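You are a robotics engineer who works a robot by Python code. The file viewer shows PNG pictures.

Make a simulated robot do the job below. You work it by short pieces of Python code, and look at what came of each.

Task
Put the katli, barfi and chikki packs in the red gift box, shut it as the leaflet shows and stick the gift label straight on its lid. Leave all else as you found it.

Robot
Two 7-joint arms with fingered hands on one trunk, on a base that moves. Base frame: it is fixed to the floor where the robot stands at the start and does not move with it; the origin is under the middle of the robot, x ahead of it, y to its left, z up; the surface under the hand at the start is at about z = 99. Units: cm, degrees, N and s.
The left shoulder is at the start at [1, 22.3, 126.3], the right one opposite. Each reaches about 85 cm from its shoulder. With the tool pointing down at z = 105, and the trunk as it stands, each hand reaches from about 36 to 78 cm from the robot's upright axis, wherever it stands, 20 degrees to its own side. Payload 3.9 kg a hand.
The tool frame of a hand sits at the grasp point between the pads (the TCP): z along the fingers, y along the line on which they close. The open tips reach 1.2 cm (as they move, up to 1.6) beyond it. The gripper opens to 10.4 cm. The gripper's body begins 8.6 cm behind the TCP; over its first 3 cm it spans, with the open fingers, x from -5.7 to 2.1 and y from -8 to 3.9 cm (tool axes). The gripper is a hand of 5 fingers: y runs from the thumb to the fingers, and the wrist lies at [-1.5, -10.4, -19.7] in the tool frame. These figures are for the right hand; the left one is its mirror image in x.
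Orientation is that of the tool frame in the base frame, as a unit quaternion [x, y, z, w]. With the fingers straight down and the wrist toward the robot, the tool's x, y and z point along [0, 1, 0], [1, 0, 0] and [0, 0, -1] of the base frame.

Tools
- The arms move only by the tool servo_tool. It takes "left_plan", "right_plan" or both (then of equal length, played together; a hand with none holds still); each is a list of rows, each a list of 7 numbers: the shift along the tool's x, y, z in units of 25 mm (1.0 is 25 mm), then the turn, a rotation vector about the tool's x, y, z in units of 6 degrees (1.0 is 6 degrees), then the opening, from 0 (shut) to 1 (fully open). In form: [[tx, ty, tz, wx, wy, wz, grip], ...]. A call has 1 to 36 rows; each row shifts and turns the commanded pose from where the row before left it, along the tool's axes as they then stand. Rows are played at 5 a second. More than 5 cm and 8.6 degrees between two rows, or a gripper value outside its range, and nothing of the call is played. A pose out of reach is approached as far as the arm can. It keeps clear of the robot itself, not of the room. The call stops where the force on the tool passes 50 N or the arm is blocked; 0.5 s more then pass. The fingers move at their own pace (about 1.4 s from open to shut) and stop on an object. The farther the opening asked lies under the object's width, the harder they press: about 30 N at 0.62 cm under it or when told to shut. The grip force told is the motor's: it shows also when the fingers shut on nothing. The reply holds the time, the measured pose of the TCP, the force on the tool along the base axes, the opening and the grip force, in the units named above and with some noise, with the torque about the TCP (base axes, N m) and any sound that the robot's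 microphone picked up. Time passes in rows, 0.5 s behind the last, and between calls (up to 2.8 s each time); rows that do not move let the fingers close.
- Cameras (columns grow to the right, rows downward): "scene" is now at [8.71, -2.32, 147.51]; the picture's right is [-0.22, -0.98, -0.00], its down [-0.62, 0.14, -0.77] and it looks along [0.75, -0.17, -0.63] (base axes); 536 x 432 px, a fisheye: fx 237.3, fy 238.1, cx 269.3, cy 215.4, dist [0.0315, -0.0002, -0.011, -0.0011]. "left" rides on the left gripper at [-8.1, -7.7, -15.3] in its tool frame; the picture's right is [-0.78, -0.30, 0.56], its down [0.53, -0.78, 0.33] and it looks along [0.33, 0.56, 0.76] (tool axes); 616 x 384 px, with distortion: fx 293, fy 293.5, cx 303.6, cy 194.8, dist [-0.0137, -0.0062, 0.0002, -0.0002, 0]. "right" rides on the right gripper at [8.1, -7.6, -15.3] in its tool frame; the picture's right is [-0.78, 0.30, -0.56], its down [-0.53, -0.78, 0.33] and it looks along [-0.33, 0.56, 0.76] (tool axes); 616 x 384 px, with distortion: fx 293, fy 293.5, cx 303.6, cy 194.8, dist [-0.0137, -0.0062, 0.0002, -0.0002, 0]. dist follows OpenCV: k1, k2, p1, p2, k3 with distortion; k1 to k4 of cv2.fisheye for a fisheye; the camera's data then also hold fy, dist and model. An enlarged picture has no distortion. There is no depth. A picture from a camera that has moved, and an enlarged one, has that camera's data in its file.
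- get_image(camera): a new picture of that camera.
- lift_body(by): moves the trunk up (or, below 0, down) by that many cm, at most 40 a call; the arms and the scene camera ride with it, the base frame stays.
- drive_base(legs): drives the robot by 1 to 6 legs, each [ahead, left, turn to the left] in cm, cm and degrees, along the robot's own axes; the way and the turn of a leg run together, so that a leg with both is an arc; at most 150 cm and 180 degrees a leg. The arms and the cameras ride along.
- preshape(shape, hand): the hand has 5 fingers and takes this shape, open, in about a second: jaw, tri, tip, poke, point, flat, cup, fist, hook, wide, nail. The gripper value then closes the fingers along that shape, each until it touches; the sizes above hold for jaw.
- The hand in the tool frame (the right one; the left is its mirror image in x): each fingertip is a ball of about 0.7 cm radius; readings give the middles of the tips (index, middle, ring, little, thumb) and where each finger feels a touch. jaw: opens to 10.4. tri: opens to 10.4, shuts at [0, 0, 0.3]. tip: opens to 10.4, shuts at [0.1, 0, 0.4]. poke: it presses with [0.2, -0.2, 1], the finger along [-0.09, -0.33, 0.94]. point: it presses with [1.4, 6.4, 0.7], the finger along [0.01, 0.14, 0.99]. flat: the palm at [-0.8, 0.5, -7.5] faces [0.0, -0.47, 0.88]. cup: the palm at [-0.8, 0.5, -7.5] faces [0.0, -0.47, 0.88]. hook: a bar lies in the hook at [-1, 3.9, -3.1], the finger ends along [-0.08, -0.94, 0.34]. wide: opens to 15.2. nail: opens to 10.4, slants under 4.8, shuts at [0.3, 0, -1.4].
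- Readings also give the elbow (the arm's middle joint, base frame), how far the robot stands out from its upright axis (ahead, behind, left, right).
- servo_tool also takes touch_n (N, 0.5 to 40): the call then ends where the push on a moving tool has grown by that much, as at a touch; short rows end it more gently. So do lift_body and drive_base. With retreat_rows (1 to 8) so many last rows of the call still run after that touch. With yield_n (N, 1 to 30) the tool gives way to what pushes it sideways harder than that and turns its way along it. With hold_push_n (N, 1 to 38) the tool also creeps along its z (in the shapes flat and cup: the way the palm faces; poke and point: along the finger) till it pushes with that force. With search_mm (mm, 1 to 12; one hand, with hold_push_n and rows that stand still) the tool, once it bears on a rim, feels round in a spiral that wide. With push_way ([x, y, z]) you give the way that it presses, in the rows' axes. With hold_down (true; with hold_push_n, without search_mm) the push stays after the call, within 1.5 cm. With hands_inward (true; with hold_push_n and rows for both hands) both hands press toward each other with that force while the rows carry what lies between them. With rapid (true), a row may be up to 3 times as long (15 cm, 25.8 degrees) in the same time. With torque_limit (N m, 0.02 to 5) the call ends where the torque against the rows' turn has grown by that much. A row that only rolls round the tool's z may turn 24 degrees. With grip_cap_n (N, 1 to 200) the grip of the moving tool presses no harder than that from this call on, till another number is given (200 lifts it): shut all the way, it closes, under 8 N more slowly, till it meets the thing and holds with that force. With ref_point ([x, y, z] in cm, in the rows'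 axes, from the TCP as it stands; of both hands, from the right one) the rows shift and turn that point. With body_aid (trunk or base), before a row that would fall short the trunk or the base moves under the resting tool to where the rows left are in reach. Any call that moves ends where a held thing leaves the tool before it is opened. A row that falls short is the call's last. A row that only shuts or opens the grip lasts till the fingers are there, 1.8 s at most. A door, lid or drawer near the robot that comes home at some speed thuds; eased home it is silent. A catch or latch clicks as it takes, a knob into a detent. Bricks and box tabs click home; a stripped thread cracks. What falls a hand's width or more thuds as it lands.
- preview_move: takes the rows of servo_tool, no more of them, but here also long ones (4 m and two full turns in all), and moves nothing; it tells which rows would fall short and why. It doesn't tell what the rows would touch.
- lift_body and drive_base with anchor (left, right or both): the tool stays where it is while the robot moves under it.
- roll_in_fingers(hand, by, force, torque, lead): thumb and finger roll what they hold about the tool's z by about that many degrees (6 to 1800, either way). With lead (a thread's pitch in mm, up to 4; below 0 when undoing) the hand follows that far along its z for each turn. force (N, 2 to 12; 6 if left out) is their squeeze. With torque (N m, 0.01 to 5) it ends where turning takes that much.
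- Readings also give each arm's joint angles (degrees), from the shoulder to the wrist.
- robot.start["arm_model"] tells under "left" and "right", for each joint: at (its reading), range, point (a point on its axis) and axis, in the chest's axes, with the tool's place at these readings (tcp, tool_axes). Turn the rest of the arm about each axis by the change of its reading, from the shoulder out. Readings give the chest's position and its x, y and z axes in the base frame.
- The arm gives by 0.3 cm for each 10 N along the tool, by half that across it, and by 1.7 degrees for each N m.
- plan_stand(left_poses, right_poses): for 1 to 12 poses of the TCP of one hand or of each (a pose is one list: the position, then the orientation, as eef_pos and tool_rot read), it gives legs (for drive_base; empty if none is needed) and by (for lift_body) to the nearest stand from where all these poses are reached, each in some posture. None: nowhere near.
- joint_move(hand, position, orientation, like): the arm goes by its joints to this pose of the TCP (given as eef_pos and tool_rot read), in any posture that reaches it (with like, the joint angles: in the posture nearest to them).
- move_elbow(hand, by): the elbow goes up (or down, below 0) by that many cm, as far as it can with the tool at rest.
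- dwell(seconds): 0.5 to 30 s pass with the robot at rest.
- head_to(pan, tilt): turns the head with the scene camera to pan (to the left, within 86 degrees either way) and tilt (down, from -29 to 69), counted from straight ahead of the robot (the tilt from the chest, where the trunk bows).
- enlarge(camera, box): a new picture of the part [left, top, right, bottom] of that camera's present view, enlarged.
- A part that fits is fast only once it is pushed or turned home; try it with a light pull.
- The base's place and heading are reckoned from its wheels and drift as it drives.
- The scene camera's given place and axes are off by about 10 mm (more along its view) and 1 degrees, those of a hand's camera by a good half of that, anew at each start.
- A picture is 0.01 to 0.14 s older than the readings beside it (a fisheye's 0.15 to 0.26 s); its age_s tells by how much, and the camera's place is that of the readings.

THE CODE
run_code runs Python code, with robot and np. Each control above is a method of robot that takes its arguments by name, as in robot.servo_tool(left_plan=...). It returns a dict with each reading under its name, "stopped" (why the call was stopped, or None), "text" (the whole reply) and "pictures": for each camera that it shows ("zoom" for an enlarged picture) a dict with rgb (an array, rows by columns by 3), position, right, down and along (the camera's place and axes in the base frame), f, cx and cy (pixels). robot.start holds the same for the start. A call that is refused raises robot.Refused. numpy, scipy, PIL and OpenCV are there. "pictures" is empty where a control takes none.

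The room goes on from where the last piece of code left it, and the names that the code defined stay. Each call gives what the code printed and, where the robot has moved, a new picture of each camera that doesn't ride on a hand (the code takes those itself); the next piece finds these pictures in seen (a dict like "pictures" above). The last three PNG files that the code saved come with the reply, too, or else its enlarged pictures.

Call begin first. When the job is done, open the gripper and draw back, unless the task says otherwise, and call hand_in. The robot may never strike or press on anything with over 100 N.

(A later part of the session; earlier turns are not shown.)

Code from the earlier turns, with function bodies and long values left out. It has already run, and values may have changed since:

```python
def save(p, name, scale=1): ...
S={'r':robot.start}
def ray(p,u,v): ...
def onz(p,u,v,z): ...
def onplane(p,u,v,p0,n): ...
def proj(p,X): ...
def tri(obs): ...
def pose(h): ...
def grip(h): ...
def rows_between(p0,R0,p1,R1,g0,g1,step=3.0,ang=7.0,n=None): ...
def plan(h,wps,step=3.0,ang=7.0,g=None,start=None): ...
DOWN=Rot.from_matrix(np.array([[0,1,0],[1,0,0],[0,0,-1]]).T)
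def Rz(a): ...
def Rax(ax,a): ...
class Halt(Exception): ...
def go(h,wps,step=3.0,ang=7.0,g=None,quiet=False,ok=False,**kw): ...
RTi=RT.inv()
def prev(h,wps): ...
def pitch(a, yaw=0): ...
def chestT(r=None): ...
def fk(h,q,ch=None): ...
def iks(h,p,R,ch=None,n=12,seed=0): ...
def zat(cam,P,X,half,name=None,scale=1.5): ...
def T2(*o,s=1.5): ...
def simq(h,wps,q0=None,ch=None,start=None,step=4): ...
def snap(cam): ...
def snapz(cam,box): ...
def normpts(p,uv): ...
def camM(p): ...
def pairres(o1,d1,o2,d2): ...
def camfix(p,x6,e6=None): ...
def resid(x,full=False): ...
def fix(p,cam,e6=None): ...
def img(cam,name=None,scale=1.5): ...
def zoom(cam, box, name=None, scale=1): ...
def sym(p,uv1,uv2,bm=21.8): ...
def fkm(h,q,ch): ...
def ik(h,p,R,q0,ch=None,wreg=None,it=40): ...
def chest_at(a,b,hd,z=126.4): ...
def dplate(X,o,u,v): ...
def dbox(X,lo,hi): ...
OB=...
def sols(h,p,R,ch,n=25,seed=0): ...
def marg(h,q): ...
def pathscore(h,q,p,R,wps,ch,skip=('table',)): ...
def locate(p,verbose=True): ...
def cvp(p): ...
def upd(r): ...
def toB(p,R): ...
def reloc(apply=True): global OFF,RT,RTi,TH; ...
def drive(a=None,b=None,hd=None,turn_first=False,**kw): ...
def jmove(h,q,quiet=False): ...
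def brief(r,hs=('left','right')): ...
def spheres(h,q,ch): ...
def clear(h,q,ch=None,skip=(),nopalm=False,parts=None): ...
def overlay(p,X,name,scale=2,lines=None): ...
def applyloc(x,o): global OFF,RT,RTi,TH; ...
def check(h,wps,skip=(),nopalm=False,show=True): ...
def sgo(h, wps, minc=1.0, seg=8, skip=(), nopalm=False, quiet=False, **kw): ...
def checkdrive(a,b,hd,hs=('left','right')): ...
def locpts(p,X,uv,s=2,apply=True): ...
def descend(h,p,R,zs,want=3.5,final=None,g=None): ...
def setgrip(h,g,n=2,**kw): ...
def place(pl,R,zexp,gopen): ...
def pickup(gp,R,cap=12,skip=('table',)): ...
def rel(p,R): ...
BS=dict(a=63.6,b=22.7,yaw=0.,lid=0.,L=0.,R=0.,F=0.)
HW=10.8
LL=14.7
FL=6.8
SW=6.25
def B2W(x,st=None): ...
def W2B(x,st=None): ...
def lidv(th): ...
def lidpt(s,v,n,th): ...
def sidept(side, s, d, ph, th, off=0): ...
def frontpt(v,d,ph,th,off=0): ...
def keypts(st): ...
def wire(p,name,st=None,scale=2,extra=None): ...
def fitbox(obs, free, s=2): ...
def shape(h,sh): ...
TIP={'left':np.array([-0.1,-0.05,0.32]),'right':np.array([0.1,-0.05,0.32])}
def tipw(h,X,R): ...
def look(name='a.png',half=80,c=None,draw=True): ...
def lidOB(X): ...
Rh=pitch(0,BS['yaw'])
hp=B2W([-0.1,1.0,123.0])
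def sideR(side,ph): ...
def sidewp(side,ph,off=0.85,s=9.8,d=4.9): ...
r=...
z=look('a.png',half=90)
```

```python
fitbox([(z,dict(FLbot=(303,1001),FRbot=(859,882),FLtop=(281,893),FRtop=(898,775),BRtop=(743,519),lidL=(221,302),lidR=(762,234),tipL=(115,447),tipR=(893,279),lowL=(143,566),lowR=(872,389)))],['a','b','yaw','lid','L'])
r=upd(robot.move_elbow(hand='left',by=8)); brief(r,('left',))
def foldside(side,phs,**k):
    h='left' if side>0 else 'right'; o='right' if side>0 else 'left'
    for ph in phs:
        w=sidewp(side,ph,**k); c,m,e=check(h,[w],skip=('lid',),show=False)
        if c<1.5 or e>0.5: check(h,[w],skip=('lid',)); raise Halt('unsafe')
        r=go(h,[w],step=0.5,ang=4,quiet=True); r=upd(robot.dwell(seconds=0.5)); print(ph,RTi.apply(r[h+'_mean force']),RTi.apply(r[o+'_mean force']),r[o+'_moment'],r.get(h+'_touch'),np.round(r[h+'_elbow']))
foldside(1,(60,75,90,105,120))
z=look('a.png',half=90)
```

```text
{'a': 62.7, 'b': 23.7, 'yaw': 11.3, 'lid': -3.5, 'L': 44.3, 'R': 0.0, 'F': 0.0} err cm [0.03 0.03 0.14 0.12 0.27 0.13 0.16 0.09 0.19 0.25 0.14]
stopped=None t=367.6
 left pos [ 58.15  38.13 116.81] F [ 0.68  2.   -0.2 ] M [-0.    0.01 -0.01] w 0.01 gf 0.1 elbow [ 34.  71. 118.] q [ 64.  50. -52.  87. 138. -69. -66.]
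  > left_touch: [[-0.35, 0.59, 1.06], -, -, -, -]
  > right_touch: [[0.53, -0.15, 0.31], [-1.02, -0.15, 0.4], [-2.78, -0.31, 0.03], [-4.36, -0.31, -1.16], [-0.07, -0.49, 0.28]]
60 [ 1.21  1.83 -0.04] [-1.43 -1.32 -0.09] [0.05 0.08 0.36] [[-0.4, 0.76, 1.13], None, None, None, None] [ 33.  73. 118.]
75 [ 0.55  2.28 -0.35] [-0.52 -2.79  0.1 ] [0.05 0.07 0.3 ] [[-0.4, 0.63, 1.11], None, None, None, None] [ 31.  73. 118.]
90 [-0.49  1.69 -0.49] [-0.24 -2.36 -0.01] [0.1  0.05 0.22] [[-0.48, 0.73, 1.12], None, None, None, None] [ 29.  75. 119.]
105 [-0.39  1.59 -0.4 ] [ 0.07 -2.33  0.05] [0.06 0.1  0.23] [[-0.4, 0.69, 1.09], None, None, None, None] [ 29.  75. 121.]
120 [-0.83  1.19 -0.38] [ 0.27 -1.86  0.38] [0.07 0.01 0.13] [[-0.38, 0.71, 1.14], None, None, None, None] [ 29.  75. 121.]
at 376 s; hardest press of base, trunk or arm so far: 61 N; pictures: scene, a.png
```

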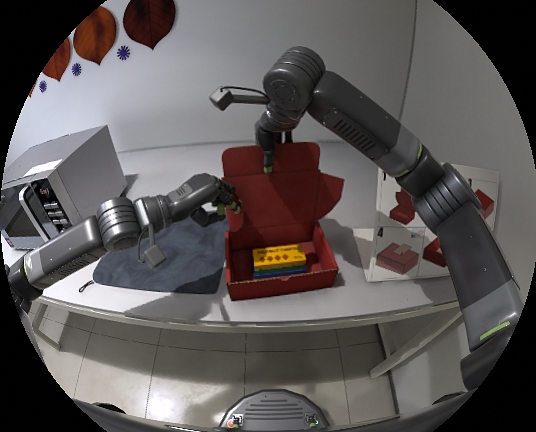

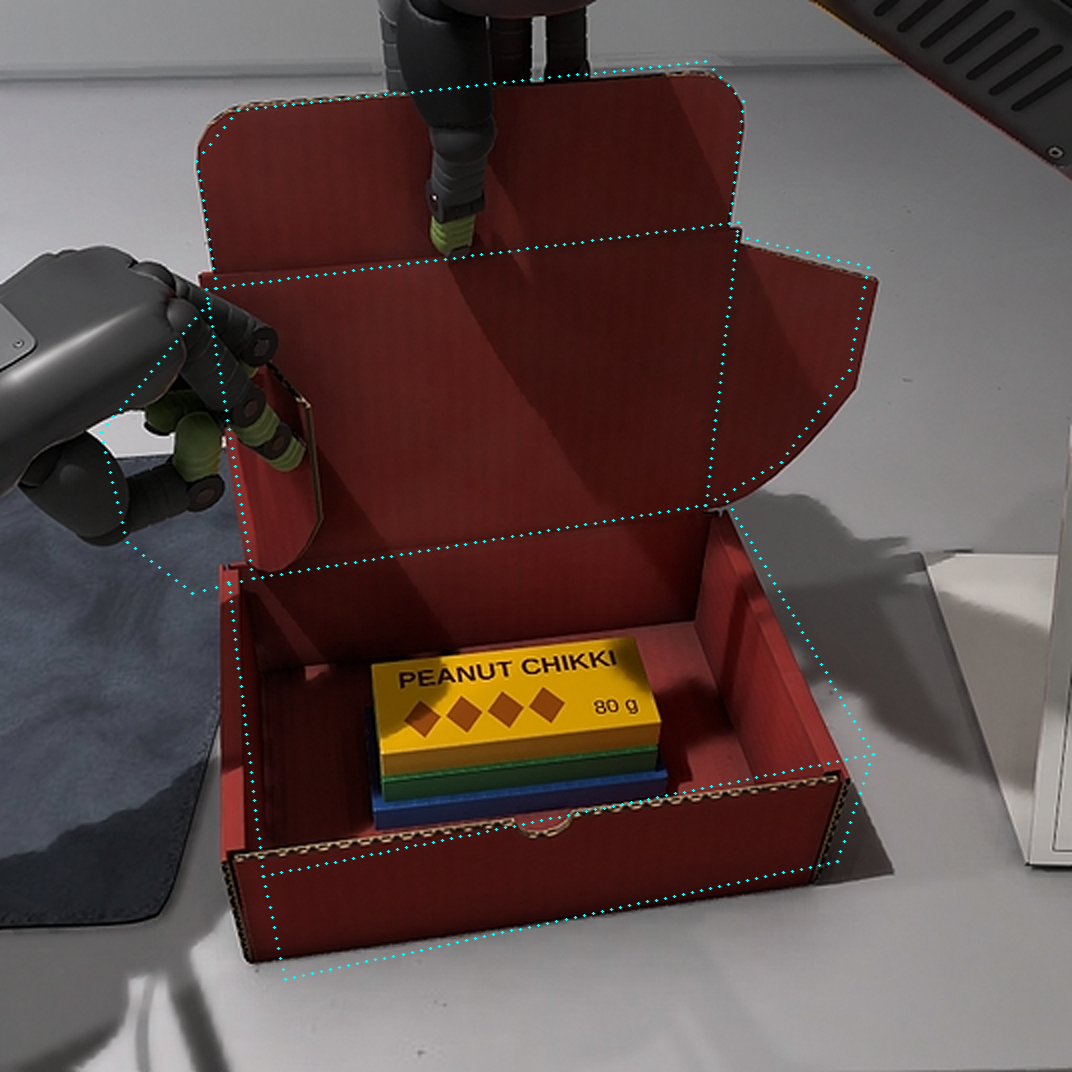

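```python
fitbox([(z,dict(FLbot=(246,962),FRbot=(815,882),FLtop=(220,860),FRtop=(851,774),BLtop=(220,567),BRtop=(724,510),lidL=(199,273),lidR=(741,227),tipL=(308,405),tipR=(879,280),lowL=(320,520),lowR=(857,387)))],['a','b','yaw','lid','L'])
go('left',[sidewp(1,ph) for ph in (100,80,60,50)],step=1,quiet=True); print(S['r'].get('left_touch'))
upd(robot.dwell(seconds=2))
z=look('a.png',half=90)
```

```text
{'a': 62.8, 'b': 24.0, 'yaw': 7.0, 'lid': -3.1, 'L': 124.9, 'R': 0.0, 'F': 0.0} err cm [0.12 0.05 0.15 0.15 0.1  0.21 0.21 0.2  0.05 0.17 0.25 0.12]
None
at 381 s; hardest press of base, trunk or arm so far: 61 N; pictures: scene, a.png
```

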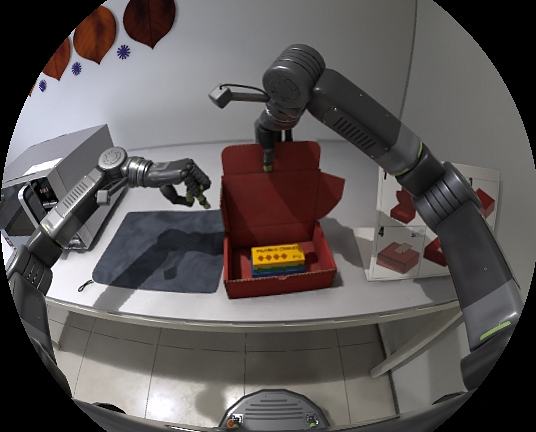

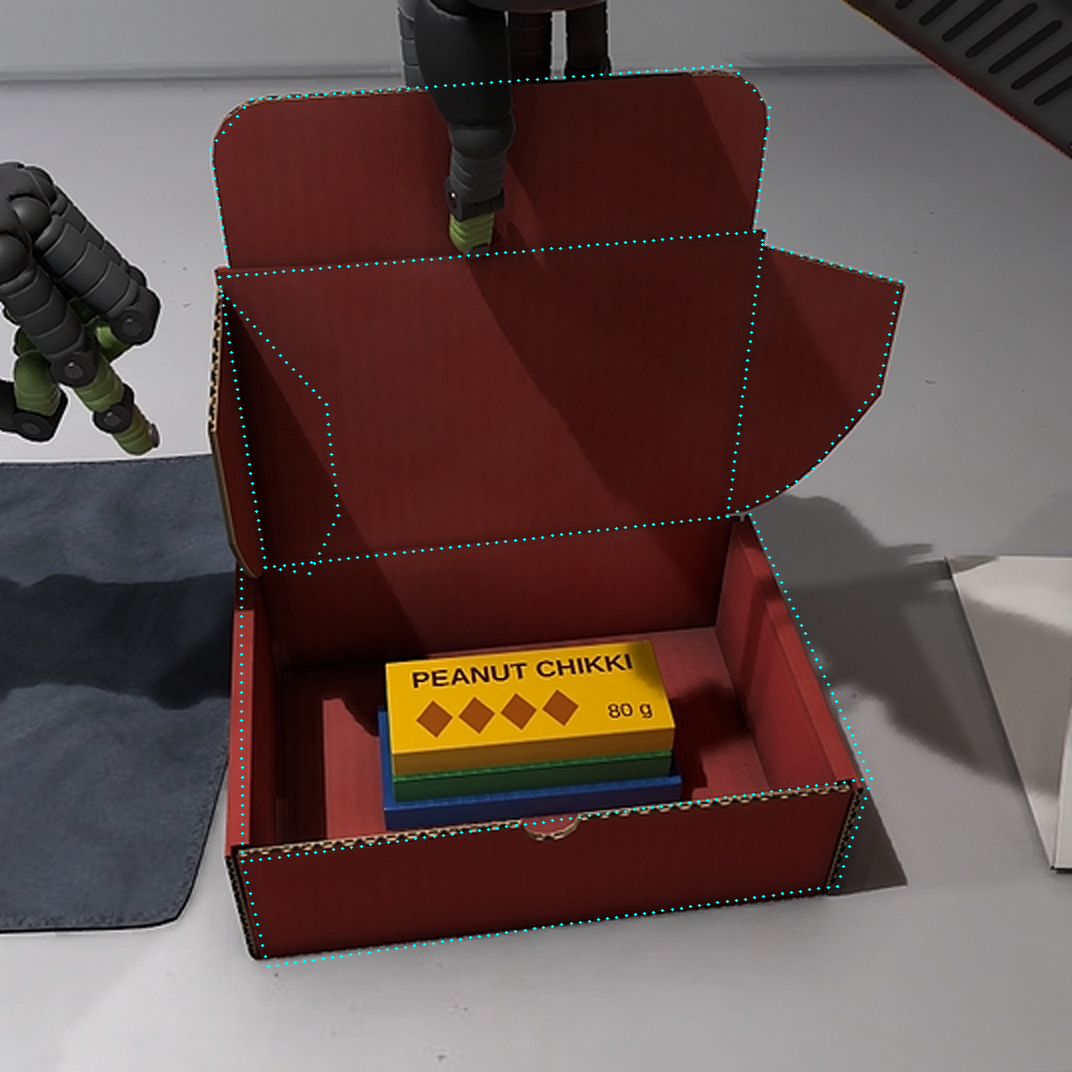

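```python
fitbox([(z,dict(FLbot=(255,960),FRbot=(826,897),FLtop=(226,852),FRtop=(865,783),BRtop=(746,514),lidL=(215,268),lidR=(765,231),tipL=(213,430),tipR=(904,285),lowL=(233,545),lowR=(881,392)))],['a','b','yaw','lid','L'])
foldside(1,(75,100,120,135,150))
z=look('a.png',half=90)
```

```text
{'a': 62.8, 'b': 24.1, 'yaw': 5.5, 'lid': -2.6, 'L': 87.5, 'R': 0.0, 'F': 0.0} err cm [0.05 0.24 0.12 0.18 0.22 0.23 0.15 0.03 0.14 0.21 0.06]
75 [ 0.03 -0.21  0.21] [-0.28 -1.32  0.48] [-0.02 -0.02  0.04] None [ 33.  73. 120.]
100 [-0.5   1.12 -0.28] [ 0.12 -1.37 -0.38] [-0.04  0.   -0.04] [[-0.53, 0.17, 1.05], None, None, None, None] [ 30.  75. 121.]
120 [-0.58  0.8   0.06] [ 0.05 -0.55  0.17] [0.02 0.   0.04] [[-0.5, 0.3, 1.18], None, None, None, None] [ 29.  75. 127.]
135 [-0.83  1.44  0.34] [ 0.82 -1.39  0.09] [ 0.04 -0.03 -0.03] [[-0.65, -0.23, 0.71], None, None, None, None] [ 32.  71. 138.]
150 [-1.82  1.07 -0.21] [ 1.4  -1.22  0.14] [ 0.04 -0.02  0.02] [[-0.74, -0.06, 0.2], None, None, None, None] [ 35.  69. 139.]
at 391 s; hardest press of base, trunk or arm so far: 61 N; pictures: scene, a.png
```

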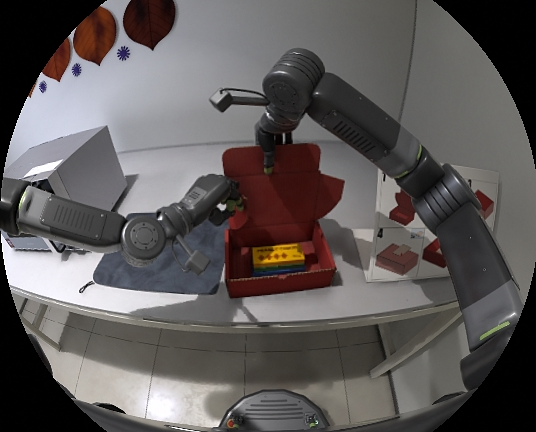

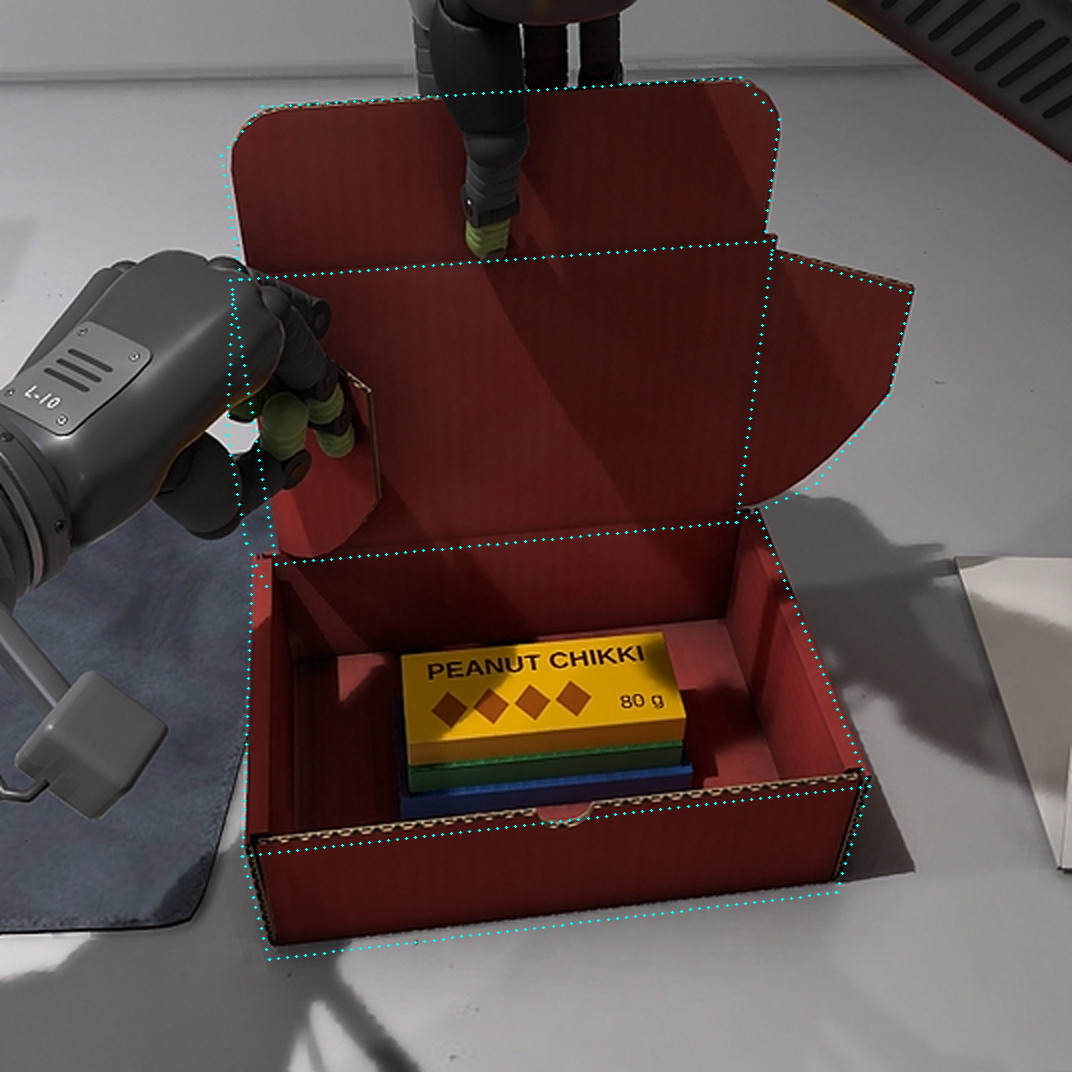

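```python
fitbox([(z,dict(FLbot=(269,945),FRbot=(837,881),FLtop=(249,841),FRtop=(871,772),BLtop=(254,554),BRtop=(758,510),lidR=(777,234),tipL=(373,388),tipR=(914,288),lowL=(381,497),lowR=(891,394)))],['a','b','yaw','lid','L'])
go('left',[sidewp(1,ph) for ph in (130,110,90,70)],step=1,quiet=True); print(S['r'].get('left_touch'))
upd(robot.dwell(seconds=3))
z=look('a.png',half=90)
```

```text
{'a': 63.4, 'b': 24.0, 'yaw': 5.5, 'lid': -0.5, 'L': 140.7, 'R': 0.0, 'F': 0.0} err cm [0.2  0.07 0.05 0.11 0.17 0.09 0.22 0.1  0.09 0.21 0.19]
None
at 397 s; hardest press of base, trunk or arm so far: 61 N; pictures: scene, a.png
```

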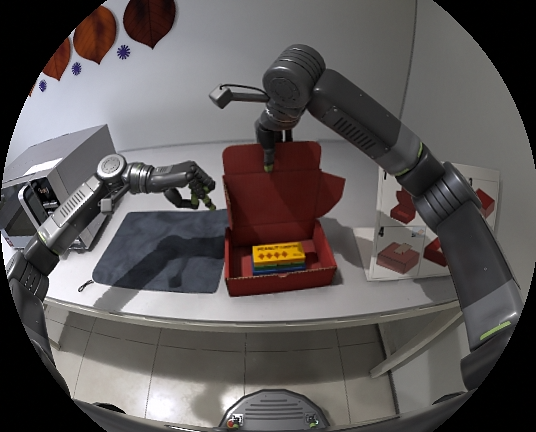

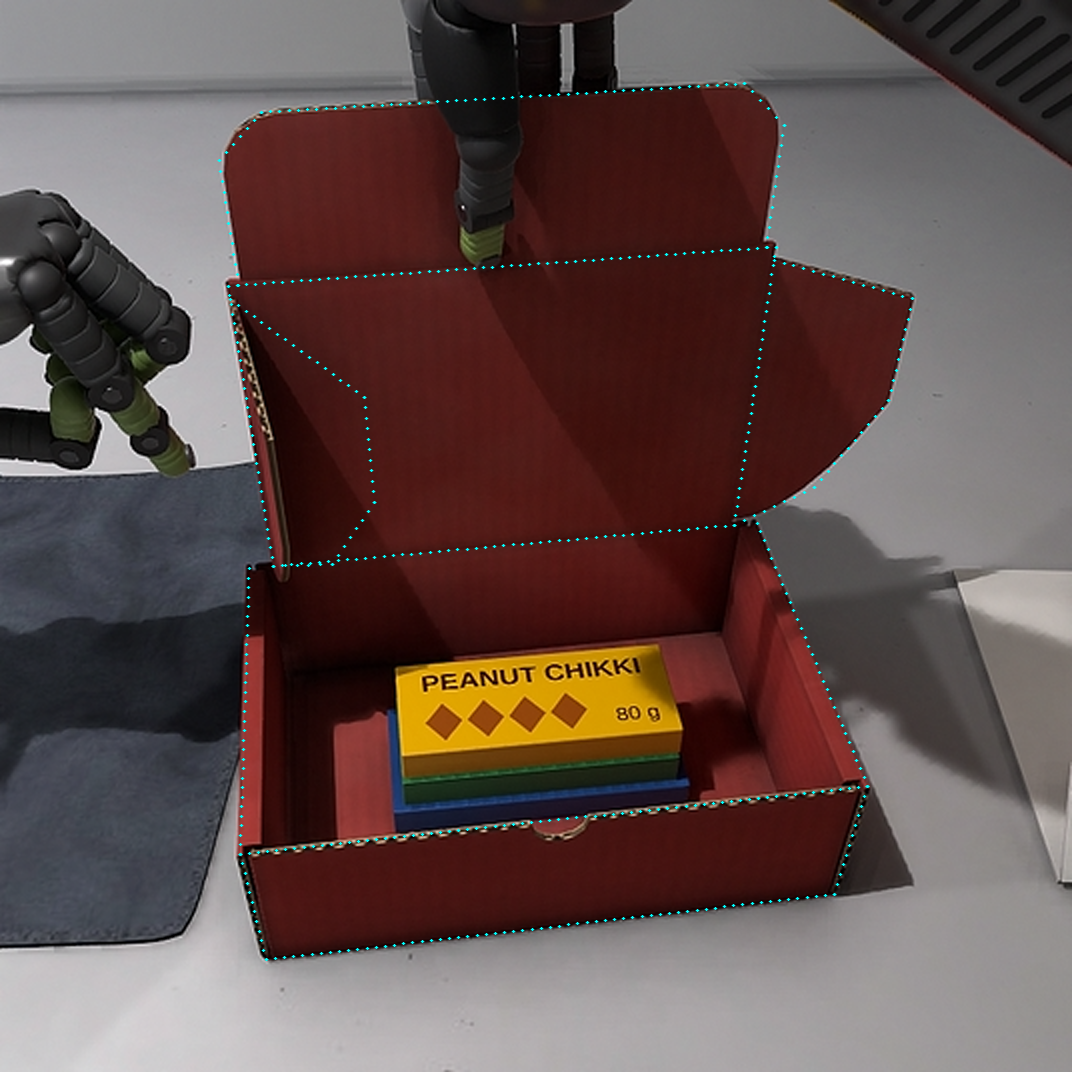

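```python
fitbox([(z,dict(FLbot=(265,960),FRbot=(835,895),FLtop=(241,853),FRtop=(867,784),BLtop=(248,567),BRtop=(756,521),lidL=(226,281),lidR=(775,242),tipL=(271,440),tipR=(914,296),lowL=(286,552),lowR=(891,402)))],['a','b','yaw','lid','L'])
POKE=[((0.1,0,0.3),.75),((0.3,0.9,-2.2),.9),((0.5,1.8,-4.5),1.),((0.7,2.7,-7.2),1.2),((-1.1,3,-3.2),1),((-2.8,2.8,-3.6),1),((-4.3,2.4,-4.5),1),((-1.1,2.7,-7.8),1.3),((-2.8,2.6,-7.8),1.3),((-4.4,2.2,-8),1.3),((-3.7,-.9,-6),1),((0.7,-.3,-4),.8),((0.7,-2.4,-2.9),1),((0.5,-4,-5.5),1.2),((0.3,-3.8,-8),1.8),((-1.7,0.3,-9.8),3.4)]
_sph0=spheres
def spheres(h,q,ch):
    sp=_sph0(h,q,ch)
    if S['r'][h+'_shape']=='poke' or S.get('force_poke')==h:
        t,R,P,axs=fkm(h,q,ch); m=np.array([1,1,1.]) if h=='right' else np.array([-1,1,1.])
        sp=[s for s in sp if s[0] not in('tip','finger','palm')]+[('poke%d'%i,t+R@(m*np.array(x)),r) for i,(x,r) in enumerate(POKE)]
    return sp
def lidOB(X):
    Y=W2B(X); e,n=lidv(BS['lid']); th=BS['lid']; o=lidpt(0,-HW,0,th)
    d=dplate(Y,o,np.array([0,2*HW,0.]),e*LL)
    o2=frontpt(-10.4,0,BS['F'],th); return np.minimum(d,dplate(Y,o2,np.array([0,20.8,0.]),frontpt(-10.4,FL,BS['F'],th)-o2))-0.2
OB['lid']=lidOB
OB['boxwalls']=lambda X:np.minimum.reduce([dbox(W2B(X),lo,hi) for lo,hi in [([-15.2,-11.95,99],[-14.8,11.95,106.5]),([-15.2,-11.95,99],[.2,-10.9,106.5]),([-15.2,10.9,99],[.2,11.95,106.5]),([-.2,-11.95,99],[.2,11.95,106.5])]])
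def sideR(side,ph):
    if side>0: y=np.interp(ph,[0,60,100,160],[-108,-100,-78,-35]); pt=np.interp(ph,[0,90,160],[35,40,48])
    else: y=np.interp(ph,[0,50,100,160],[50,55,50,30]); pt=np.interp(ph,[0,50,100,160],[8,20,38,48])
    return pitch(pt,BS['yaw']+y)
S['force_poke']='right'; q=np.array([60,50,-40,100,110,-80,0.])
for ph in (-20,0,20,40,60,80,100,120,140,155):
    p,R=sidewp(-1,ph,s=10.3); q,e=ik('right',p,R,q); print(ph,round(e,2),np.round(q),np.round(fkm('right',q,chestT())[2][3]),clear('right',q,skip=('lid',)),clear('right',q,skip=('leaflet','easel')))
S['force_poke']=None
```

```text
{'a': 63.5, 'b': 23.9, 'yaw': 5.5, 'lid': -0.4, 'L': 102.0, 'R': 0.0, 'F': 0.0} err cm [0.07 0.08 0.03 0.07 0.07 0.07 0.2  0.19 0.06 0.12 0.26 0.15]
-20 0.01 [ 74.  37. -47.  83.  86. -77. -18.] [ 38. -16. 121.] (-0.5, 'leaflet', 'hand') (2.9, 'lid', 'poke3')
0 0.0 [ 72.  40. -46.  87.  86. -77. -17.] [ 37. -17. 120.] (-1.4, 'leaflet', 'hand') (2.5, 'lid', 'poke3')
20 0.0 [ 68.  44. -43.  93.  90. -74. -18.] [ 36. -19. 119.] (-1.9, 'leaflet', 'hand') (2.8, 'lid', 'poke3')
40 0.0 [ 63.  46. -40.  98.  93. -69. -20.] [ 34. -20. 118.] (-0.9, 'leaflet', 'hand') (2.3, 'lid', 'poke4')
60 0.0 [ 58.  49. -37. 103.  94. -63. -20.] [ 32. -21. 116.] (0.3, 'leaflet', 'hand') (2.3, 'lid', 'poke4')
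80 0.0 [ 51.  51. -34. 109.  92. -53. -18.] [ 30. -22. 115.] (1.5, 'leaflet', 'hand') (2.5, 'lid', 'poke4')
100 0.0 [ 45.  51. -32. 114.  89. -44. -16.] [ 28. -22. 113.] (2.4, 'leaflet', 'hand') (2.3, 'lid', 'poke5')
120 0.0 [ 43.  51. -34. 120.  71. -38.   1.] [ 28. -22. 112.] (4.0, 'leaflet', 'hand') (2.0, 'lid', 'poke5')
140 0.0 [ 39.  46. -33. 124.  50. -39.  16.] [ 28. -20. 110.] (5.4, 'leaflet', 'hand') (1.5, 'lid', 'poke5')
155 0.0 [ 36.  40. -31. 125.  36. -42.  23.] [ 29. -18. 107.] (6.3, 'leaflet', 'hand') (1.0, 'lid', 'poke5')
at 397 s; hardest press of base, trunk or arm so far: 61 N; pictures: none, as the robot has not moved
```

```python
def handsph(h,p,R,kind='poke'):
    m=np.array([1,1,1.]) if h=='right' else np.array([-1,1,1.])
    L=[((-1.7,-4,-11),4.6),((-1.5,-7.1,-15.3),4.8),((-3.5,-10.4,-19.7),4.8),((0.5,-10.4,-19.7),4.8),((8.1,-7.6,-15.3),3.2)]
    L+=POKE if kind=='poke' else [((-1.7,1,-7.5),4.0),((0,-2,-3),1.5),((0,-3.5,-7),2),((-1.7,2,-3),2.8)]
    return np.array([p+R.apply(m*np.array(x)) for x,r in L]),np.array([r for x,r in L])
Lhold=(B2W([0,2.0,123.]),pitch(0,BS['yaw'])); XL,rL=handsph('left',*Lhold,kind='jaw')
def flappts(side,ph):
    return B2W(np.array([sidept(side,s,d,ph,BS['lid']) for d in np.linspace(0,SW,7) for s in np.linspace(6.6,14.1-2.3*d/SW,7)]))
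for ph in (0,20,40,60,80,100,120,140,155):
    FP=flappts(-1,ph); res=[]
    for y in range(-30,91,10):
        for pt in range(-10,61,10):
            R=pitch(pt,BS['yaw']+y); p,_=tipw('right',B2W(sidept(-1,10.5,5.0,ph,BS['lid'],0.9)),R); X,r=handsph('right',p,R)
            c1=(OB['leaflet'](X)-r).min(); c2=(OB['lid'](X)-r).min(); c3=(np.linalg.norm(X[:,None]-XL[None],axis=2)-r[:,None]-rL[None]).min()
            df=np.linalg.norm(X[:,None]-FP[None],axis=2).min(1)-r; df[5:7]+=1.5; c4=df.min()
            res.append((round(min(c1-1.5,c2,c3-3,c4+0.7),1),y,pt,np.round([c1,c2,c3,c4],1)))
    res.sort(key=lambda x:-x[0]); print(ph,[(a,b,c,list(d)) for a,b,c,d in res[:1]],[(a,b,c) for a,b,c,d in res[1:10]])
```

```text
0 [(np.float64(1.8), -30, 60, [np.float64(4.0), np.float64(2.1), np.float64(6.6), np.float64(1.1)])] [(np.float64(1.8), -20, 60), (np.float64(1.6), -20, 50), (np.float64(1.5), -30, 50), (np.float64(1.5), -20, 40), (np.float64(1.3), -10, 50), (np.float64(1.2), -10, 40), (np.float64(1.2), -10, 60), (np.float64(0.8), -10, 30), (np.float64(0.8), 60, -10)]
20 [(np.float64(2.1), -30, 60, [np.float64(4.2), np.float64(3.4), np.float64(7.9), np.float64(1.4)])] [(np.float64(1.9), -30, 50), (np.float64(1.8), -20, 60), (np.float64(1.5), -20, 50), (np.float64(1.3), -30, 40), (np.float64(1.2), -20, 40), (np.float64(1.0), -20, 30), (np.float64(1.0), -10, 60), (np.float64(0.9), -10, 30), (np.float64(0.9), -10, 40)]
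40 [(np.float64(2.2), -30, 40, [np.float64(4.1), np.float64(3.8), np.float64(5.5), np.float64(1.5)])] [(np.float64(2.2), -30, 60), (np.float64(2.2), -20, 60), (np.float64(2.1), -30, 50), (np.float64(2.1), -20, 50), (np.float64(2.0), -20, 40), (np.float64(2.0), -10, 60), (np.float64(1.7), -10, 50), (np.float64(1.5), -20, 30), (np.float64(1.5), -10, 40)]
60 [(np.float64(2.3), -20, 60, [np.float64(5.8), np.float64(4.1), np.float64(11.3), np.float64(1.6)])] [(np.float64(2.3), -10, 50), (np.float64(2.2), -30, 40), (np.float64(2.2), -30, 60), (np.float64(2.2), -20, 40), (np.float64(2.2), -20, 50), (np.float64(2.2), -10, 40), (np.float64(2.2), -10, 60), (np.float64(2.2), 0, 50), (np.float64(2.1), -30, 50)]
80 [(np.float64(2.4), 10, 40, [np.float64(5.2), np.float64(4.1), np.float64(9.8), np.float64(1.7)])] [(np.float64(2.4), 10, 50), (np.float64(2.4), 10, 60), (np.float64(2.4), 20, 40), (np.float64(2.4), 20, 50), (np.float64(2.4), 20, 60), (np.float64(2.4), 30, 30), (np.float64(2.4), 30, 40), (np.float64(2.4), 30, 50), (np.float64(2.3), -30, 50)]
100 [(np.float64(2.4), -10, 40, [np.float64(7.7), np.float64(4.1), np.float64(8.2), np.float64(1.7)])] [(np.float64(2.4), -10, 50), (np.float64(2.4), -10, 60), (np.float64(2.4), 0, 40), (np.float64(2.4), 0, 50), (np.float64(2.4), 0, 60), (np.float64(2.4), 10, 30), (np.float64(2.4), 10, 40), (np.float64(2.4), 10, 50), (np.float64(2.4), 10, 60)]
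120 [(np.float64(2.4), -30, 40, [np.float64(10.5), np.float64(3.8), np.float64(6.6), np.float64(1.7)])] [(np.float64(2.4), -30, 50), (np.float64(2.4), -30, 60), (np.float64(2.4), -20, 40), (np.float64(2.4), -20, 50), (np.float64(2.4), -20, 60), (np.float64(2.4), -10, 30), (np.float64(2.4), -10, 40), (np.float64(2.4), -10, 50), (np.float64(2.4), -10, 60)]
140 [(np.float64(2.4), -30, 40, [np.float64(11.7), np.float64(2.9), np.float64(6.0), np.float64(1.7)])] [(np.float64(2.4), -30, 50), (np.float64(2.4), -30, 60), (np.float64(2.4), -20, 40), (np.float64(2.4), -20, 50), (np.float64(2.4), -20, 60), (np.float64(2.4), -10, 40), (np.float64(2.4), -10, 50), (np.float64(2.4), -10, 60), (np.float64(2.4), 0, 40)]
155 [(np.float64(2.0), -30, 60, [np.float64(13.4), np.float64(2.0), np.float64(5.3), np.float64(1.7)])] [(np.float64(2.0), -20, 40), (np.float64(2.0), -20, 50), (np.float64(2.0), -20, 60), (np.float64(2.0), -10, 50), (np.float64(2.0), -10, 60), (np.float64(2.0), 0, 50), (np.float64(2.0), 0, 60), (np.float64(2.0), 10, 50), (np.float64(2.0), 10, 60)]
at 397 s; hardest press of base, trunk or arm so far: 61 N; pictures: none, as the robot has not moved
```

```python
RLh=Rz(BS['yaw'])*Rax([1,0,0],-40)*DOWN; print(RLh.as_matrix())
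Lhold=(B2W([0,3.0,124.3]),RLh); XL,rL=handsph('left',*Lhold,kind='jaw'); print(W2B(XL))
def ori(pt,y,roll): return Rz(BS['yaw']+y)*Rax([0,1,0],-pt)*Rax([1,0,0],roll)*DOWN
for ph in (0,20,40,60,80,100):
    FP=B2W(np.array([sidept(-1,s,d,ph,BS['lid']) for d in np.linspace(0,SW,14) for s in np.linspace(6.6,14.1-2.3*d/SW,14)])); res=[]
    for y in range(-30,91,15):
        for pt in range(-10,51,10):
          for roll in (-15,0,15,30):
            R=ori(pt,y,roll); p,_=tipw('right',B2W(sidept(-1,10.6,5.0,ph,BS['lid'],0.95)),R); X,r=handsph('right',p,R)
            c1=(OB['leaflet'](X)-r).min(); c2=(OB['lid'](X)-r).min(); c3=(np.linalg.norm(X[:,None]-XL[None],axis=2)-r[:,None]-rL[None]).min()
            df=np.linalg.norm(X[:,None]-FP[None],axis=2).min(1)-r; df[5]=9; df[6]+=1.0; c4=df.min()
            res.append((round(float(min(c1-1.2,c2,c3-3,c4+0.5)),1),y,pt,roll,[float(x) for x in np.round([c1,c2,c3,c4],1)]))
    res.sort(key=lambda x:-x[0]); print(ph,res[:2],[x[:4] for x in res[2:10]])
```

```text
[[-0.07  1.    0.06]
 [ 0.76  0.1  -0.64]
 [-0.64 -0.   -0.77]]
[[ -4.    11.37 131.63]
 [ -7.1   13.98 135.06]
 [-10.4   18.34 137.14]
 [-10.4   15.28 139.71]
 [ -7.6    6.63 141.23]
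 [  1.     9.12 128.95]
 [ -2.     4.93 126.6 ]
 [ -3.5    7.5  129.66]
 [  2.     6.23 125.51]]
0 [(2.6, 90, -10, 30, [6.1, 2.6, 14.4, 2.1]), (2.5, 90, 0, 30, [5.7, 3.0, 15.5, 2.0])] [(2.5, 90, 10, 30), (2.3, 75, -10, 30), (2.3, 90, 20, 30), (2.2, 75, 0, 30), (2.1, 75, -10, 15), (2.1, 75, 10, 30), (2.1, 90, 0, 15), (2.0, 60, -10, 30)]
20 [(2.2, 75, -10, 30, [3.4, 2.4, 15.3, 2.0]), (1.9, 90, 10, 30, [3.6, 1.9, 16.4, 1.7])] [(1.6, -30, 30, 0), (1.6, 90, 0, 30), (1.5, 0, 10, -15), (1.5, 0, 20, -15), (1.4, -15, -10, 0), (1.4, -15, 30, -15), (1.4, 0, 0, 0), (1.4, 15, 20, -15)]
40 [(1.7, -30, 20, 0, [2.9, 3.5, 5.7, 1.4]), (1.7, 0, -10, 0, [3.2, 2.9, 9.3, 1.2])] [(1.6, -30, 30, 0), (1.6, -15, 30, 0), (1.6, 15, 0, 0), (1.6, 15, 10, 0), (1.5, -30, 50, 15), (1.5, -15, 20, -15), (1.5, -15, 40, 0), (1.5, -15, 50, 0)]
60 [(1.9, -30, 20, 0, [4.2, 3.4, 5.8, 1.4]), (1.9, 30, 30, 0, [3.1, 3.5, 16.9, 1.4])] [(1.8, -30, 10, 0), (1.8, -30, 30, 15), (1.8, -30, 40, 15), (1.8, -15, 40, 15), (1.8, 15, 40, 0), (1.8, 30, 20, 0), (1.7, -30, 0, 0), (1.7, -30, 20, 15)]
80 [(2.2, -15, 50, 30, [3.6, 4.1, 17.7, 1.7]), (2.2, 0, 40, 15, [4.1, 4.1, 16.9, 1.7])] [(2.2, 0, 50, 15), (2.2, 30, 40, 0), (2.2, 30, 50, 0), (2.1, -15, 40, 30), (2.1, 15, 10, 15), (2.1, 15, 50, 15), (2.0, -30, 50, 30), (2.0, -15, 50, 15)]
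100 [(2.8, 0, 50, 30, [4.0, 4.1, 16.3, 2.5]), (2.7, -15, 50, 30, [5.3, 4.1, 16.2, 2.2])] [(2.7, 15, 50, 15), (2.6, -15, 40, 30), (2.6, 15, 40, 15), (2.5, -15, 30, 30), (2.5, 0, 40, 15), (2.5, 0, 40, 30), (2.5, 0, 50, 15), (2.5, 30, 50, 0)]
at 397 s; hardest press of base, trunk or arm so far: 61 N; pictures: none, as the robot has not moved
```

```python
def sideR(side,ph):
    if side>0: y=np.interp(ph,[0,60,100,160],[-108,-100,-78,-35]); pt=np.interp(ph,[0,90,160],[35,40,48])
    else: y=np.interp(ph,[0,20,40,60,80,160],[0,0,12,28,30,25]); pt=np.interp(ph,[0,20,40,60,80,160],[-3,0,5,22,40,50])
    return pitch(pt,BS['yaw']+y)
setgrip('right',0.4,n=2)
p,R=pose('right'); go('right',[(p+[0,0,10],R)],quiet=True)
sgo('right',[(B2W([-4,-19,134]),pitch(5,BS['yaw']))])
shape('right','poke')
sgo('left',[(B2W([-6,22,126]),pitch(25,-50))],skip=('lid',))
shape('left','jaw'); setgrip('left',0.42,n=1)
pre=Lhold[0]-RLh.apply([0,0,11])
sgo('left',[(B2W([-2,19,133]),pitch(10,-20)),(pre,RLh)])
check('left',[Lhold])
z=look('a.png',half=90); P=img('left'); wire(P,'b.png')
```

```text
stopped=None t=399.2
 right pos [ 63.68  25.14 122.89] F [ 0.02 -1.02 -0.3 ] M [-0.01 -0.02  0.01] w 4.09 gf 0.0 elbow [ 44.  -3. 128.] q [ 90.  13. -61.  89.  56. -98.  52.]
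  > left_mean force: [0.15, -0.09, 0.12]
  > right_mean force: [0.22, 0.25, 0.07]
check right clear (3.9, 'lid', 'tip') margin 16 err 0.0 q end [104.  42. -60.  96.  74. -99.  43.] elbow [ 37. -18. 134.]
stopped=None t=404.8
 right pos [ 61.3    4.68 133.95] F [0.2  0.46 0.  ] M [0. 0. 0.] w 4.09 gf 0.2 elbow [ 37. -19. 134.] q [103.  42. -60.  97.  73. -99.  44.]
check left clear (11.2, 'boxwalls', 'poke0') margin 23 err 0.01 q end [ 92.  75. -69. 117. 108. -49.  -6.] elbow [ 24.  78. 128.]
stopped=None t=408.7
 left pos [ 55.42  45.14 126.  ] F [0.18 0.55 0.  ] M [-0.01  0.01  0.02] w 0.01 gf 0.0 elbow [ 24.  78. 128.] q [ 90.  75. -66. 117. 107. -49.  -6.]
stopped=None t=411.4
 left pos [ 55.35  45.29 126.01] F [ 0.13  0.34 -0.2 ] M [-0.01  0.01 -0.01] w 4.39 gf 0.0 elbow [ 24.  78. 128.] q [ 90.  75. -66. 117. 108. -49.  -6.]
  > left_mean force: [-0.08, 0.0, 0.01]
  > right_mean force: [0.04, 0.05, 0.13]
check left clear (3.4, 'lid', 'tip') margin 28 err 0.02 q end [102.  47. -69. 103.  83. -69.  81.] elbow [ 37.  70. 133.]
stopped=None t=416.6
 left pos [ 62.57  33.83 132.77] F [0.15 0.24 0.3 ] M [-0.01  0.01  0.03] w 4.39 gf 0.1 elbow [ 36.  70. 133.] q [102.  48. -70. 104.  83. -68.  81.]
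check left clear (-3.0, 'lid', 'palm') margin 36 err 0.0 q end [ 95.  40. -76. 108.  68. -62.  93.] elbow [ 40.  66. 130.]
at 417 s; hardest press of base, trunk or arm so far: 61 N; pictures: scene, a.png, b.png
```

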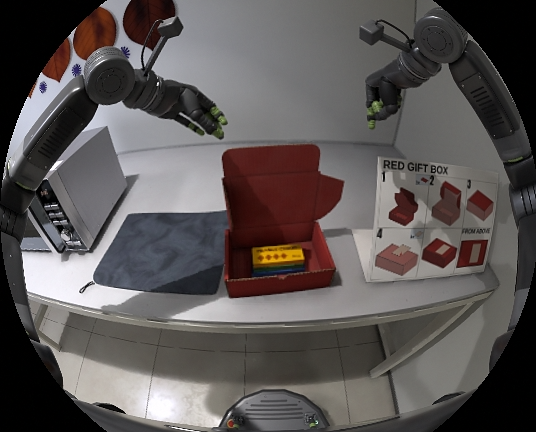

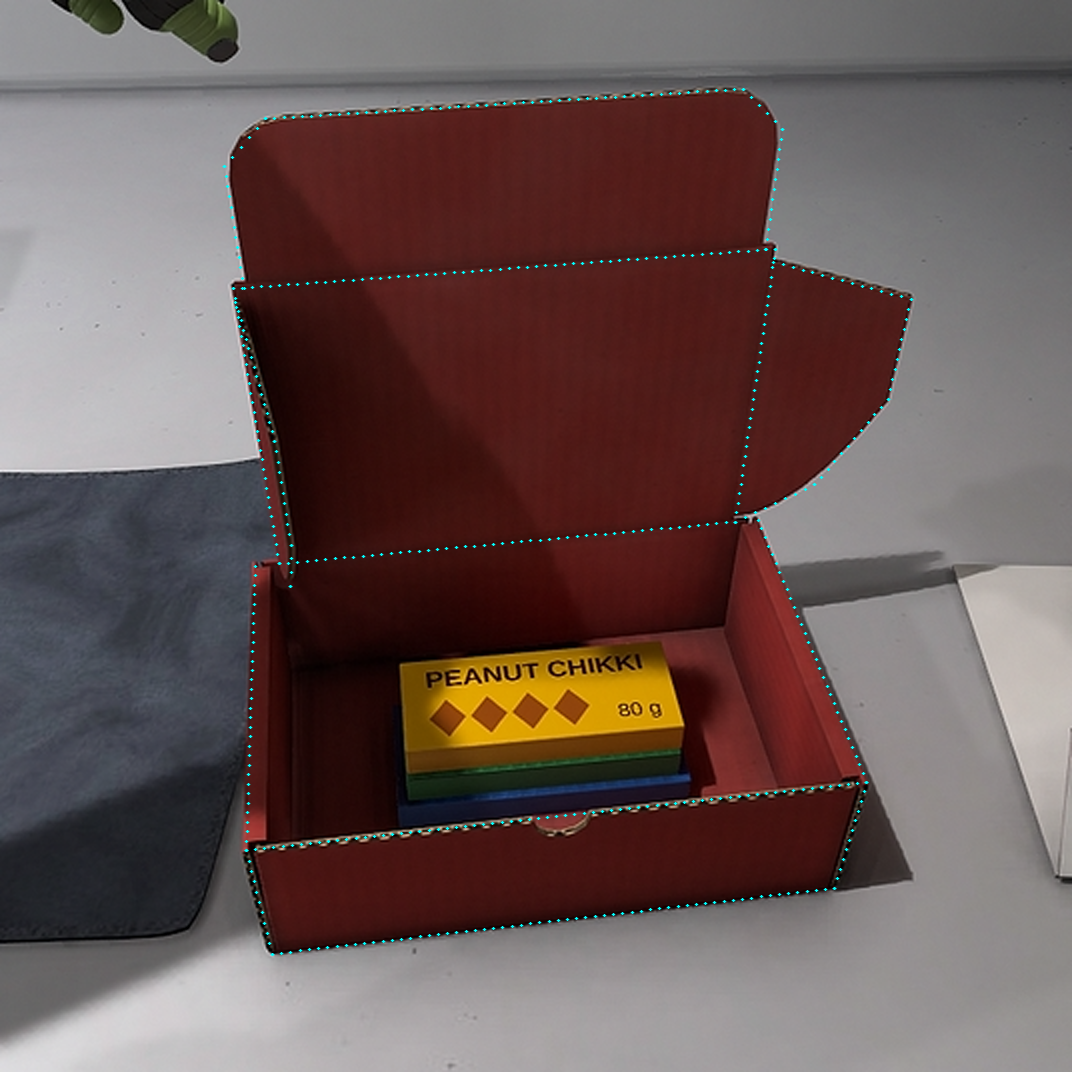

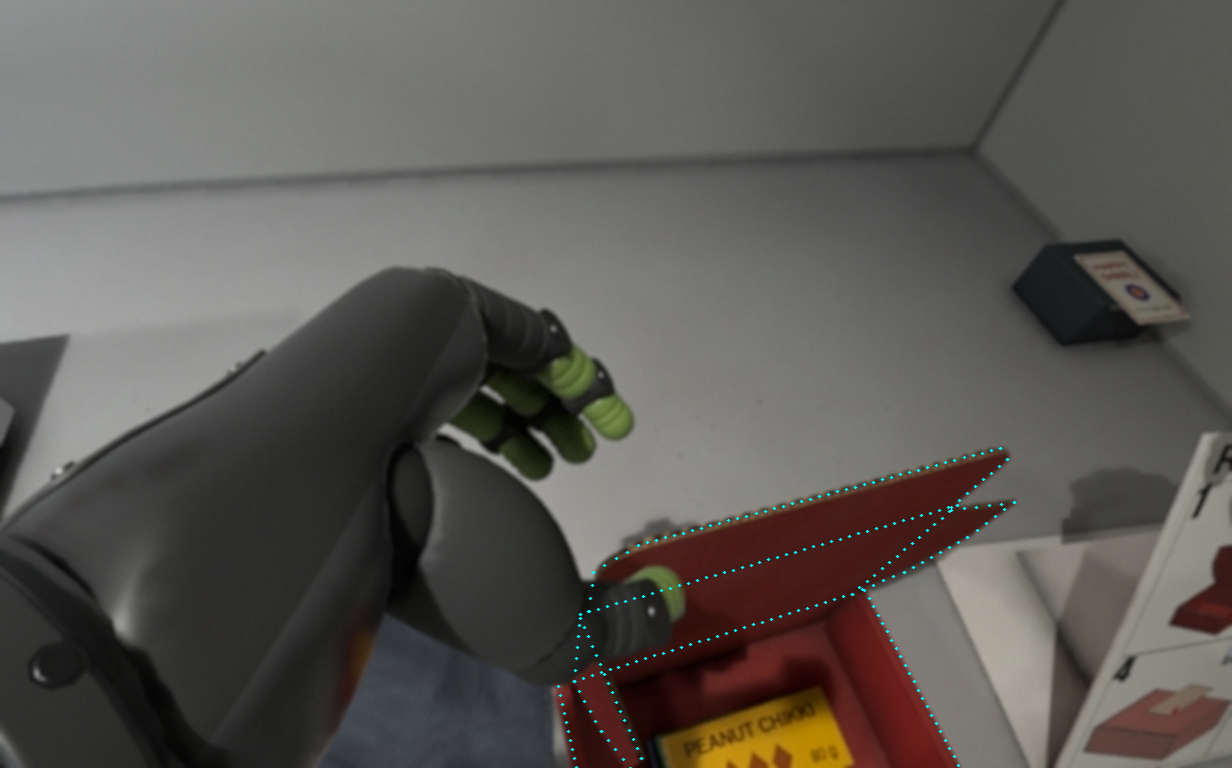

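```python
Lhold=(B2W([0.1,4.0,124.6]),RLh)
r=go('left',[Lhold],step=1.0,touch_n=2.5)
r=setgrip('left',0.0,n=4,grip_cap_n=22)
TIP['right']=np.array(S['r']['right_fingertips'][0]); print(TIP)
w=sidewp(-1,0,off=2.0,s=10.4,d=5.0)
sgo('right',[(w[0]+[0,0,9],w[1]),w],minc=0.7)
z=look('a.png',half=90)
```

```text
stopped=None t=421.5
 left pos [ 63.08  27.76 124.42] F [ 0.47 -0.71  0.2 ] M [0.01 0.01 0.03] w 4.39 gf 0.2 elbow [ 39.  67. 131.] q [ 96.  42. -76. 108.  70. -62.  92.]
stopped=None t=424.3
 left pos [ 63.06  27.78 124.37] F [ 0.01  0.41 -1.1 ] M [ 0.   -0.06 -0.06] w 0.00 gf 22.3 elbow [ 39.  67. 131.] q [ 96.  42. -76. 108.  70. -62.  92.]
  > left_mean force: [0.29, -0.06, 0.22]
  > left_touch: [[-0.58, 0.15, 0.25], [0.96, 0.03, 0.35], [2.73, -0.13, 0.04], [4.2, -0.38, -1.24], [-0.01, -0.25, 0.22]]
  > right_mean force: [-0.04, -0.09, -0.13]
{'left': array([-0.13, -0.06,  0.33]), 'right': array([0.29, 0.08, 0.3 ])}
check right clear (1.8, 'leaflet', 'hand') margin 18 err 0.0 q end [ 88.  37. -69.  92.  64. -86.  45.] elbow [ 39. -16. 127.]
stopped=None t=429.1
 right pos [ 67.03   8.21 117.47] F [ 0.01 -0.51  0.6 ] M [ 0.   -0.01  0.  ] w 0.01 gf 0.0 elbow [ 40. -16. 128.] q [ 89.  37. -69.  93.  65. -86.  45.]
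  > left_touch: [[-0.61, 0.1, 0.26], [1.01, -0.14, 0.41], [2.73, -0.22, 0.05], [4.2, -0.35, -1.35], [0.04, -0.13, 0.26]]
at 430 s; hardest press of base, trunk or arm so far: 61 N; pictures: scene, a.png
```

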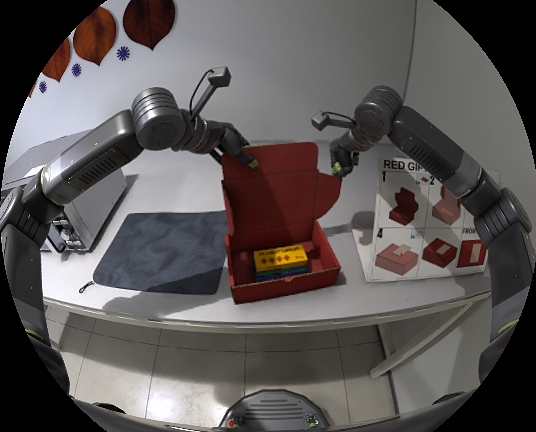

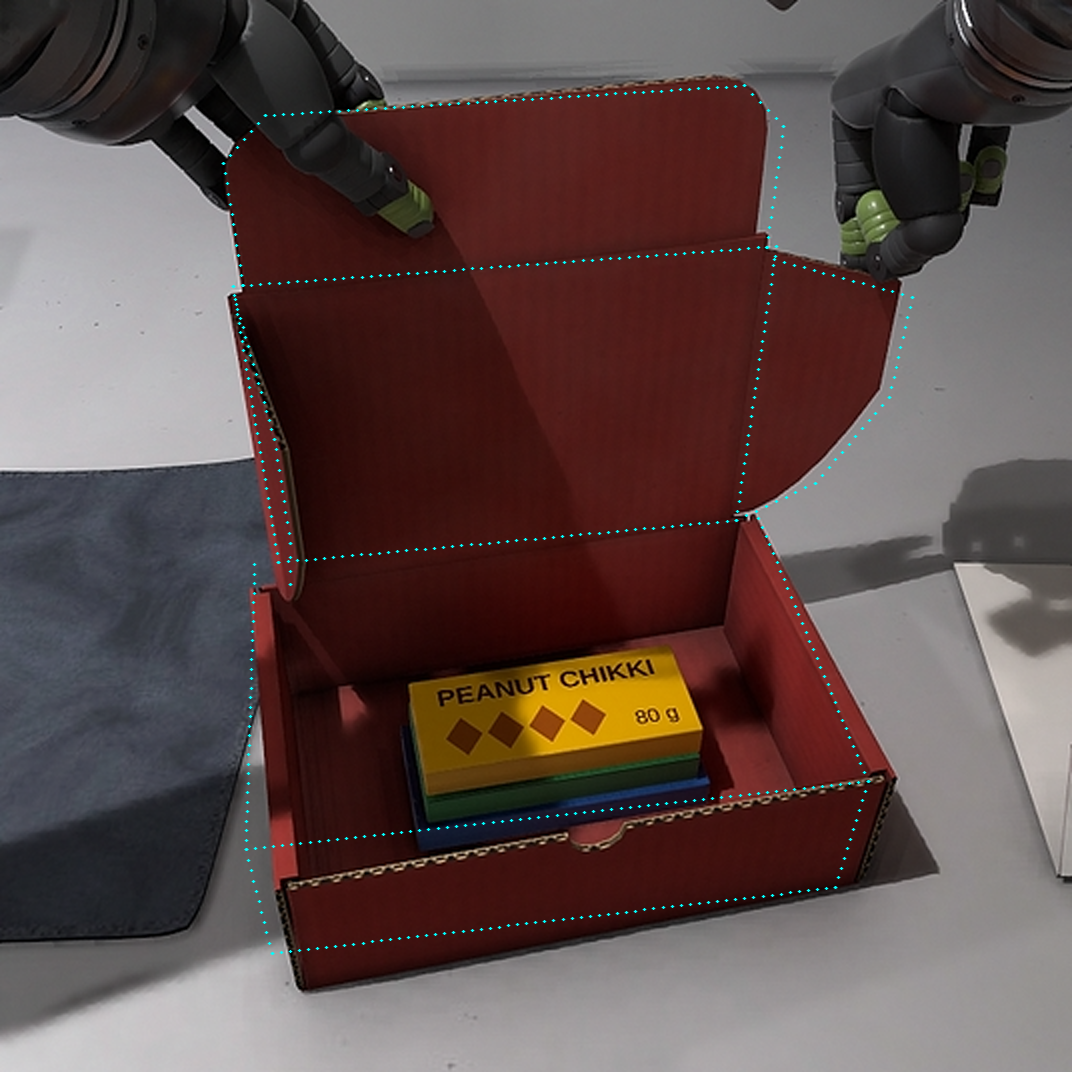

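```python
fitbox([(z,dict(FLbot=(299,991),FRbot=(858,882),FLtop=(276,884),FRtop=(897,774),BLtop=(251,589),BRtop=(754,516),lidL=(228,295),lidR=(766,234),tipR=(901,281),lowR=(879,388),tipL=(284,442),lowL=(301,566)))],['a','b','yaw','lid','L'])
BS['yaw']-=1.5
foldside(-1,(0,10,20,30,45,60),s=10.2,d=4.9)
z=look('a.png',half=90)
```

```text
{'a': 62.6, 'b': 23.9, 'yaw': 9.9, 'lid': -3.7, 'L': 102.1, 'R': 0.0, 'F': 0.0} err cm [0.11 0.04 0.08 0.17 0.13 0.1  0.13 0.11 0.16 0.09 0.11 0.39]
0 [ 0.65 -0.26  0.4 ] [-0.37 -0.12  0.03] [ 0.   -0.05  0.  ] [[0.31, -0.65, 0.27], None, None, None, None] [ 39. -17. 127.]
10 [ 0.35  0.36 -0.21] [-0.89  0.07 -0.08] [-0.02 -0.06 -0.11] [[0.21, -0.44, 0.25], None, None, None, None] [ 38. -18. 127.]
20 [ 0.62 -0.51  0.28] [-0.69  0.12  0.32] [-0.04 -0.09 -0.11] [[0.29, -0.43, 0.36], None, None, None, None] [ 38. -18. 127.]
30 [ 1.19  0.14 -0.23] [-1.23 -0.54 -0.61] [-0.02 -0.06 -0.18] [[0.39, -0.57, 0.05], None, None, None, None] [ 37. -19. 126.]
45 [ 1.42 -0.26 -0.58] [-1.64  0.19 -0.11] [-0.01 -0.13 -0.29] [[0.77, 0.05, -1.94], None, None, None, None] [ 35. -22. 125.]
60 [ 2.31 -1.49  0.05] [-1.98  1.34 -0.51] [ 0.02 -0.11 -0.37] [[0.93, 0.47, -2.0], None, None, None, None] [ 30. -25. 123.]
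at 440 s; hardest press of base, trunk or arm so far: 61 N; pictures: scene, a.png
```

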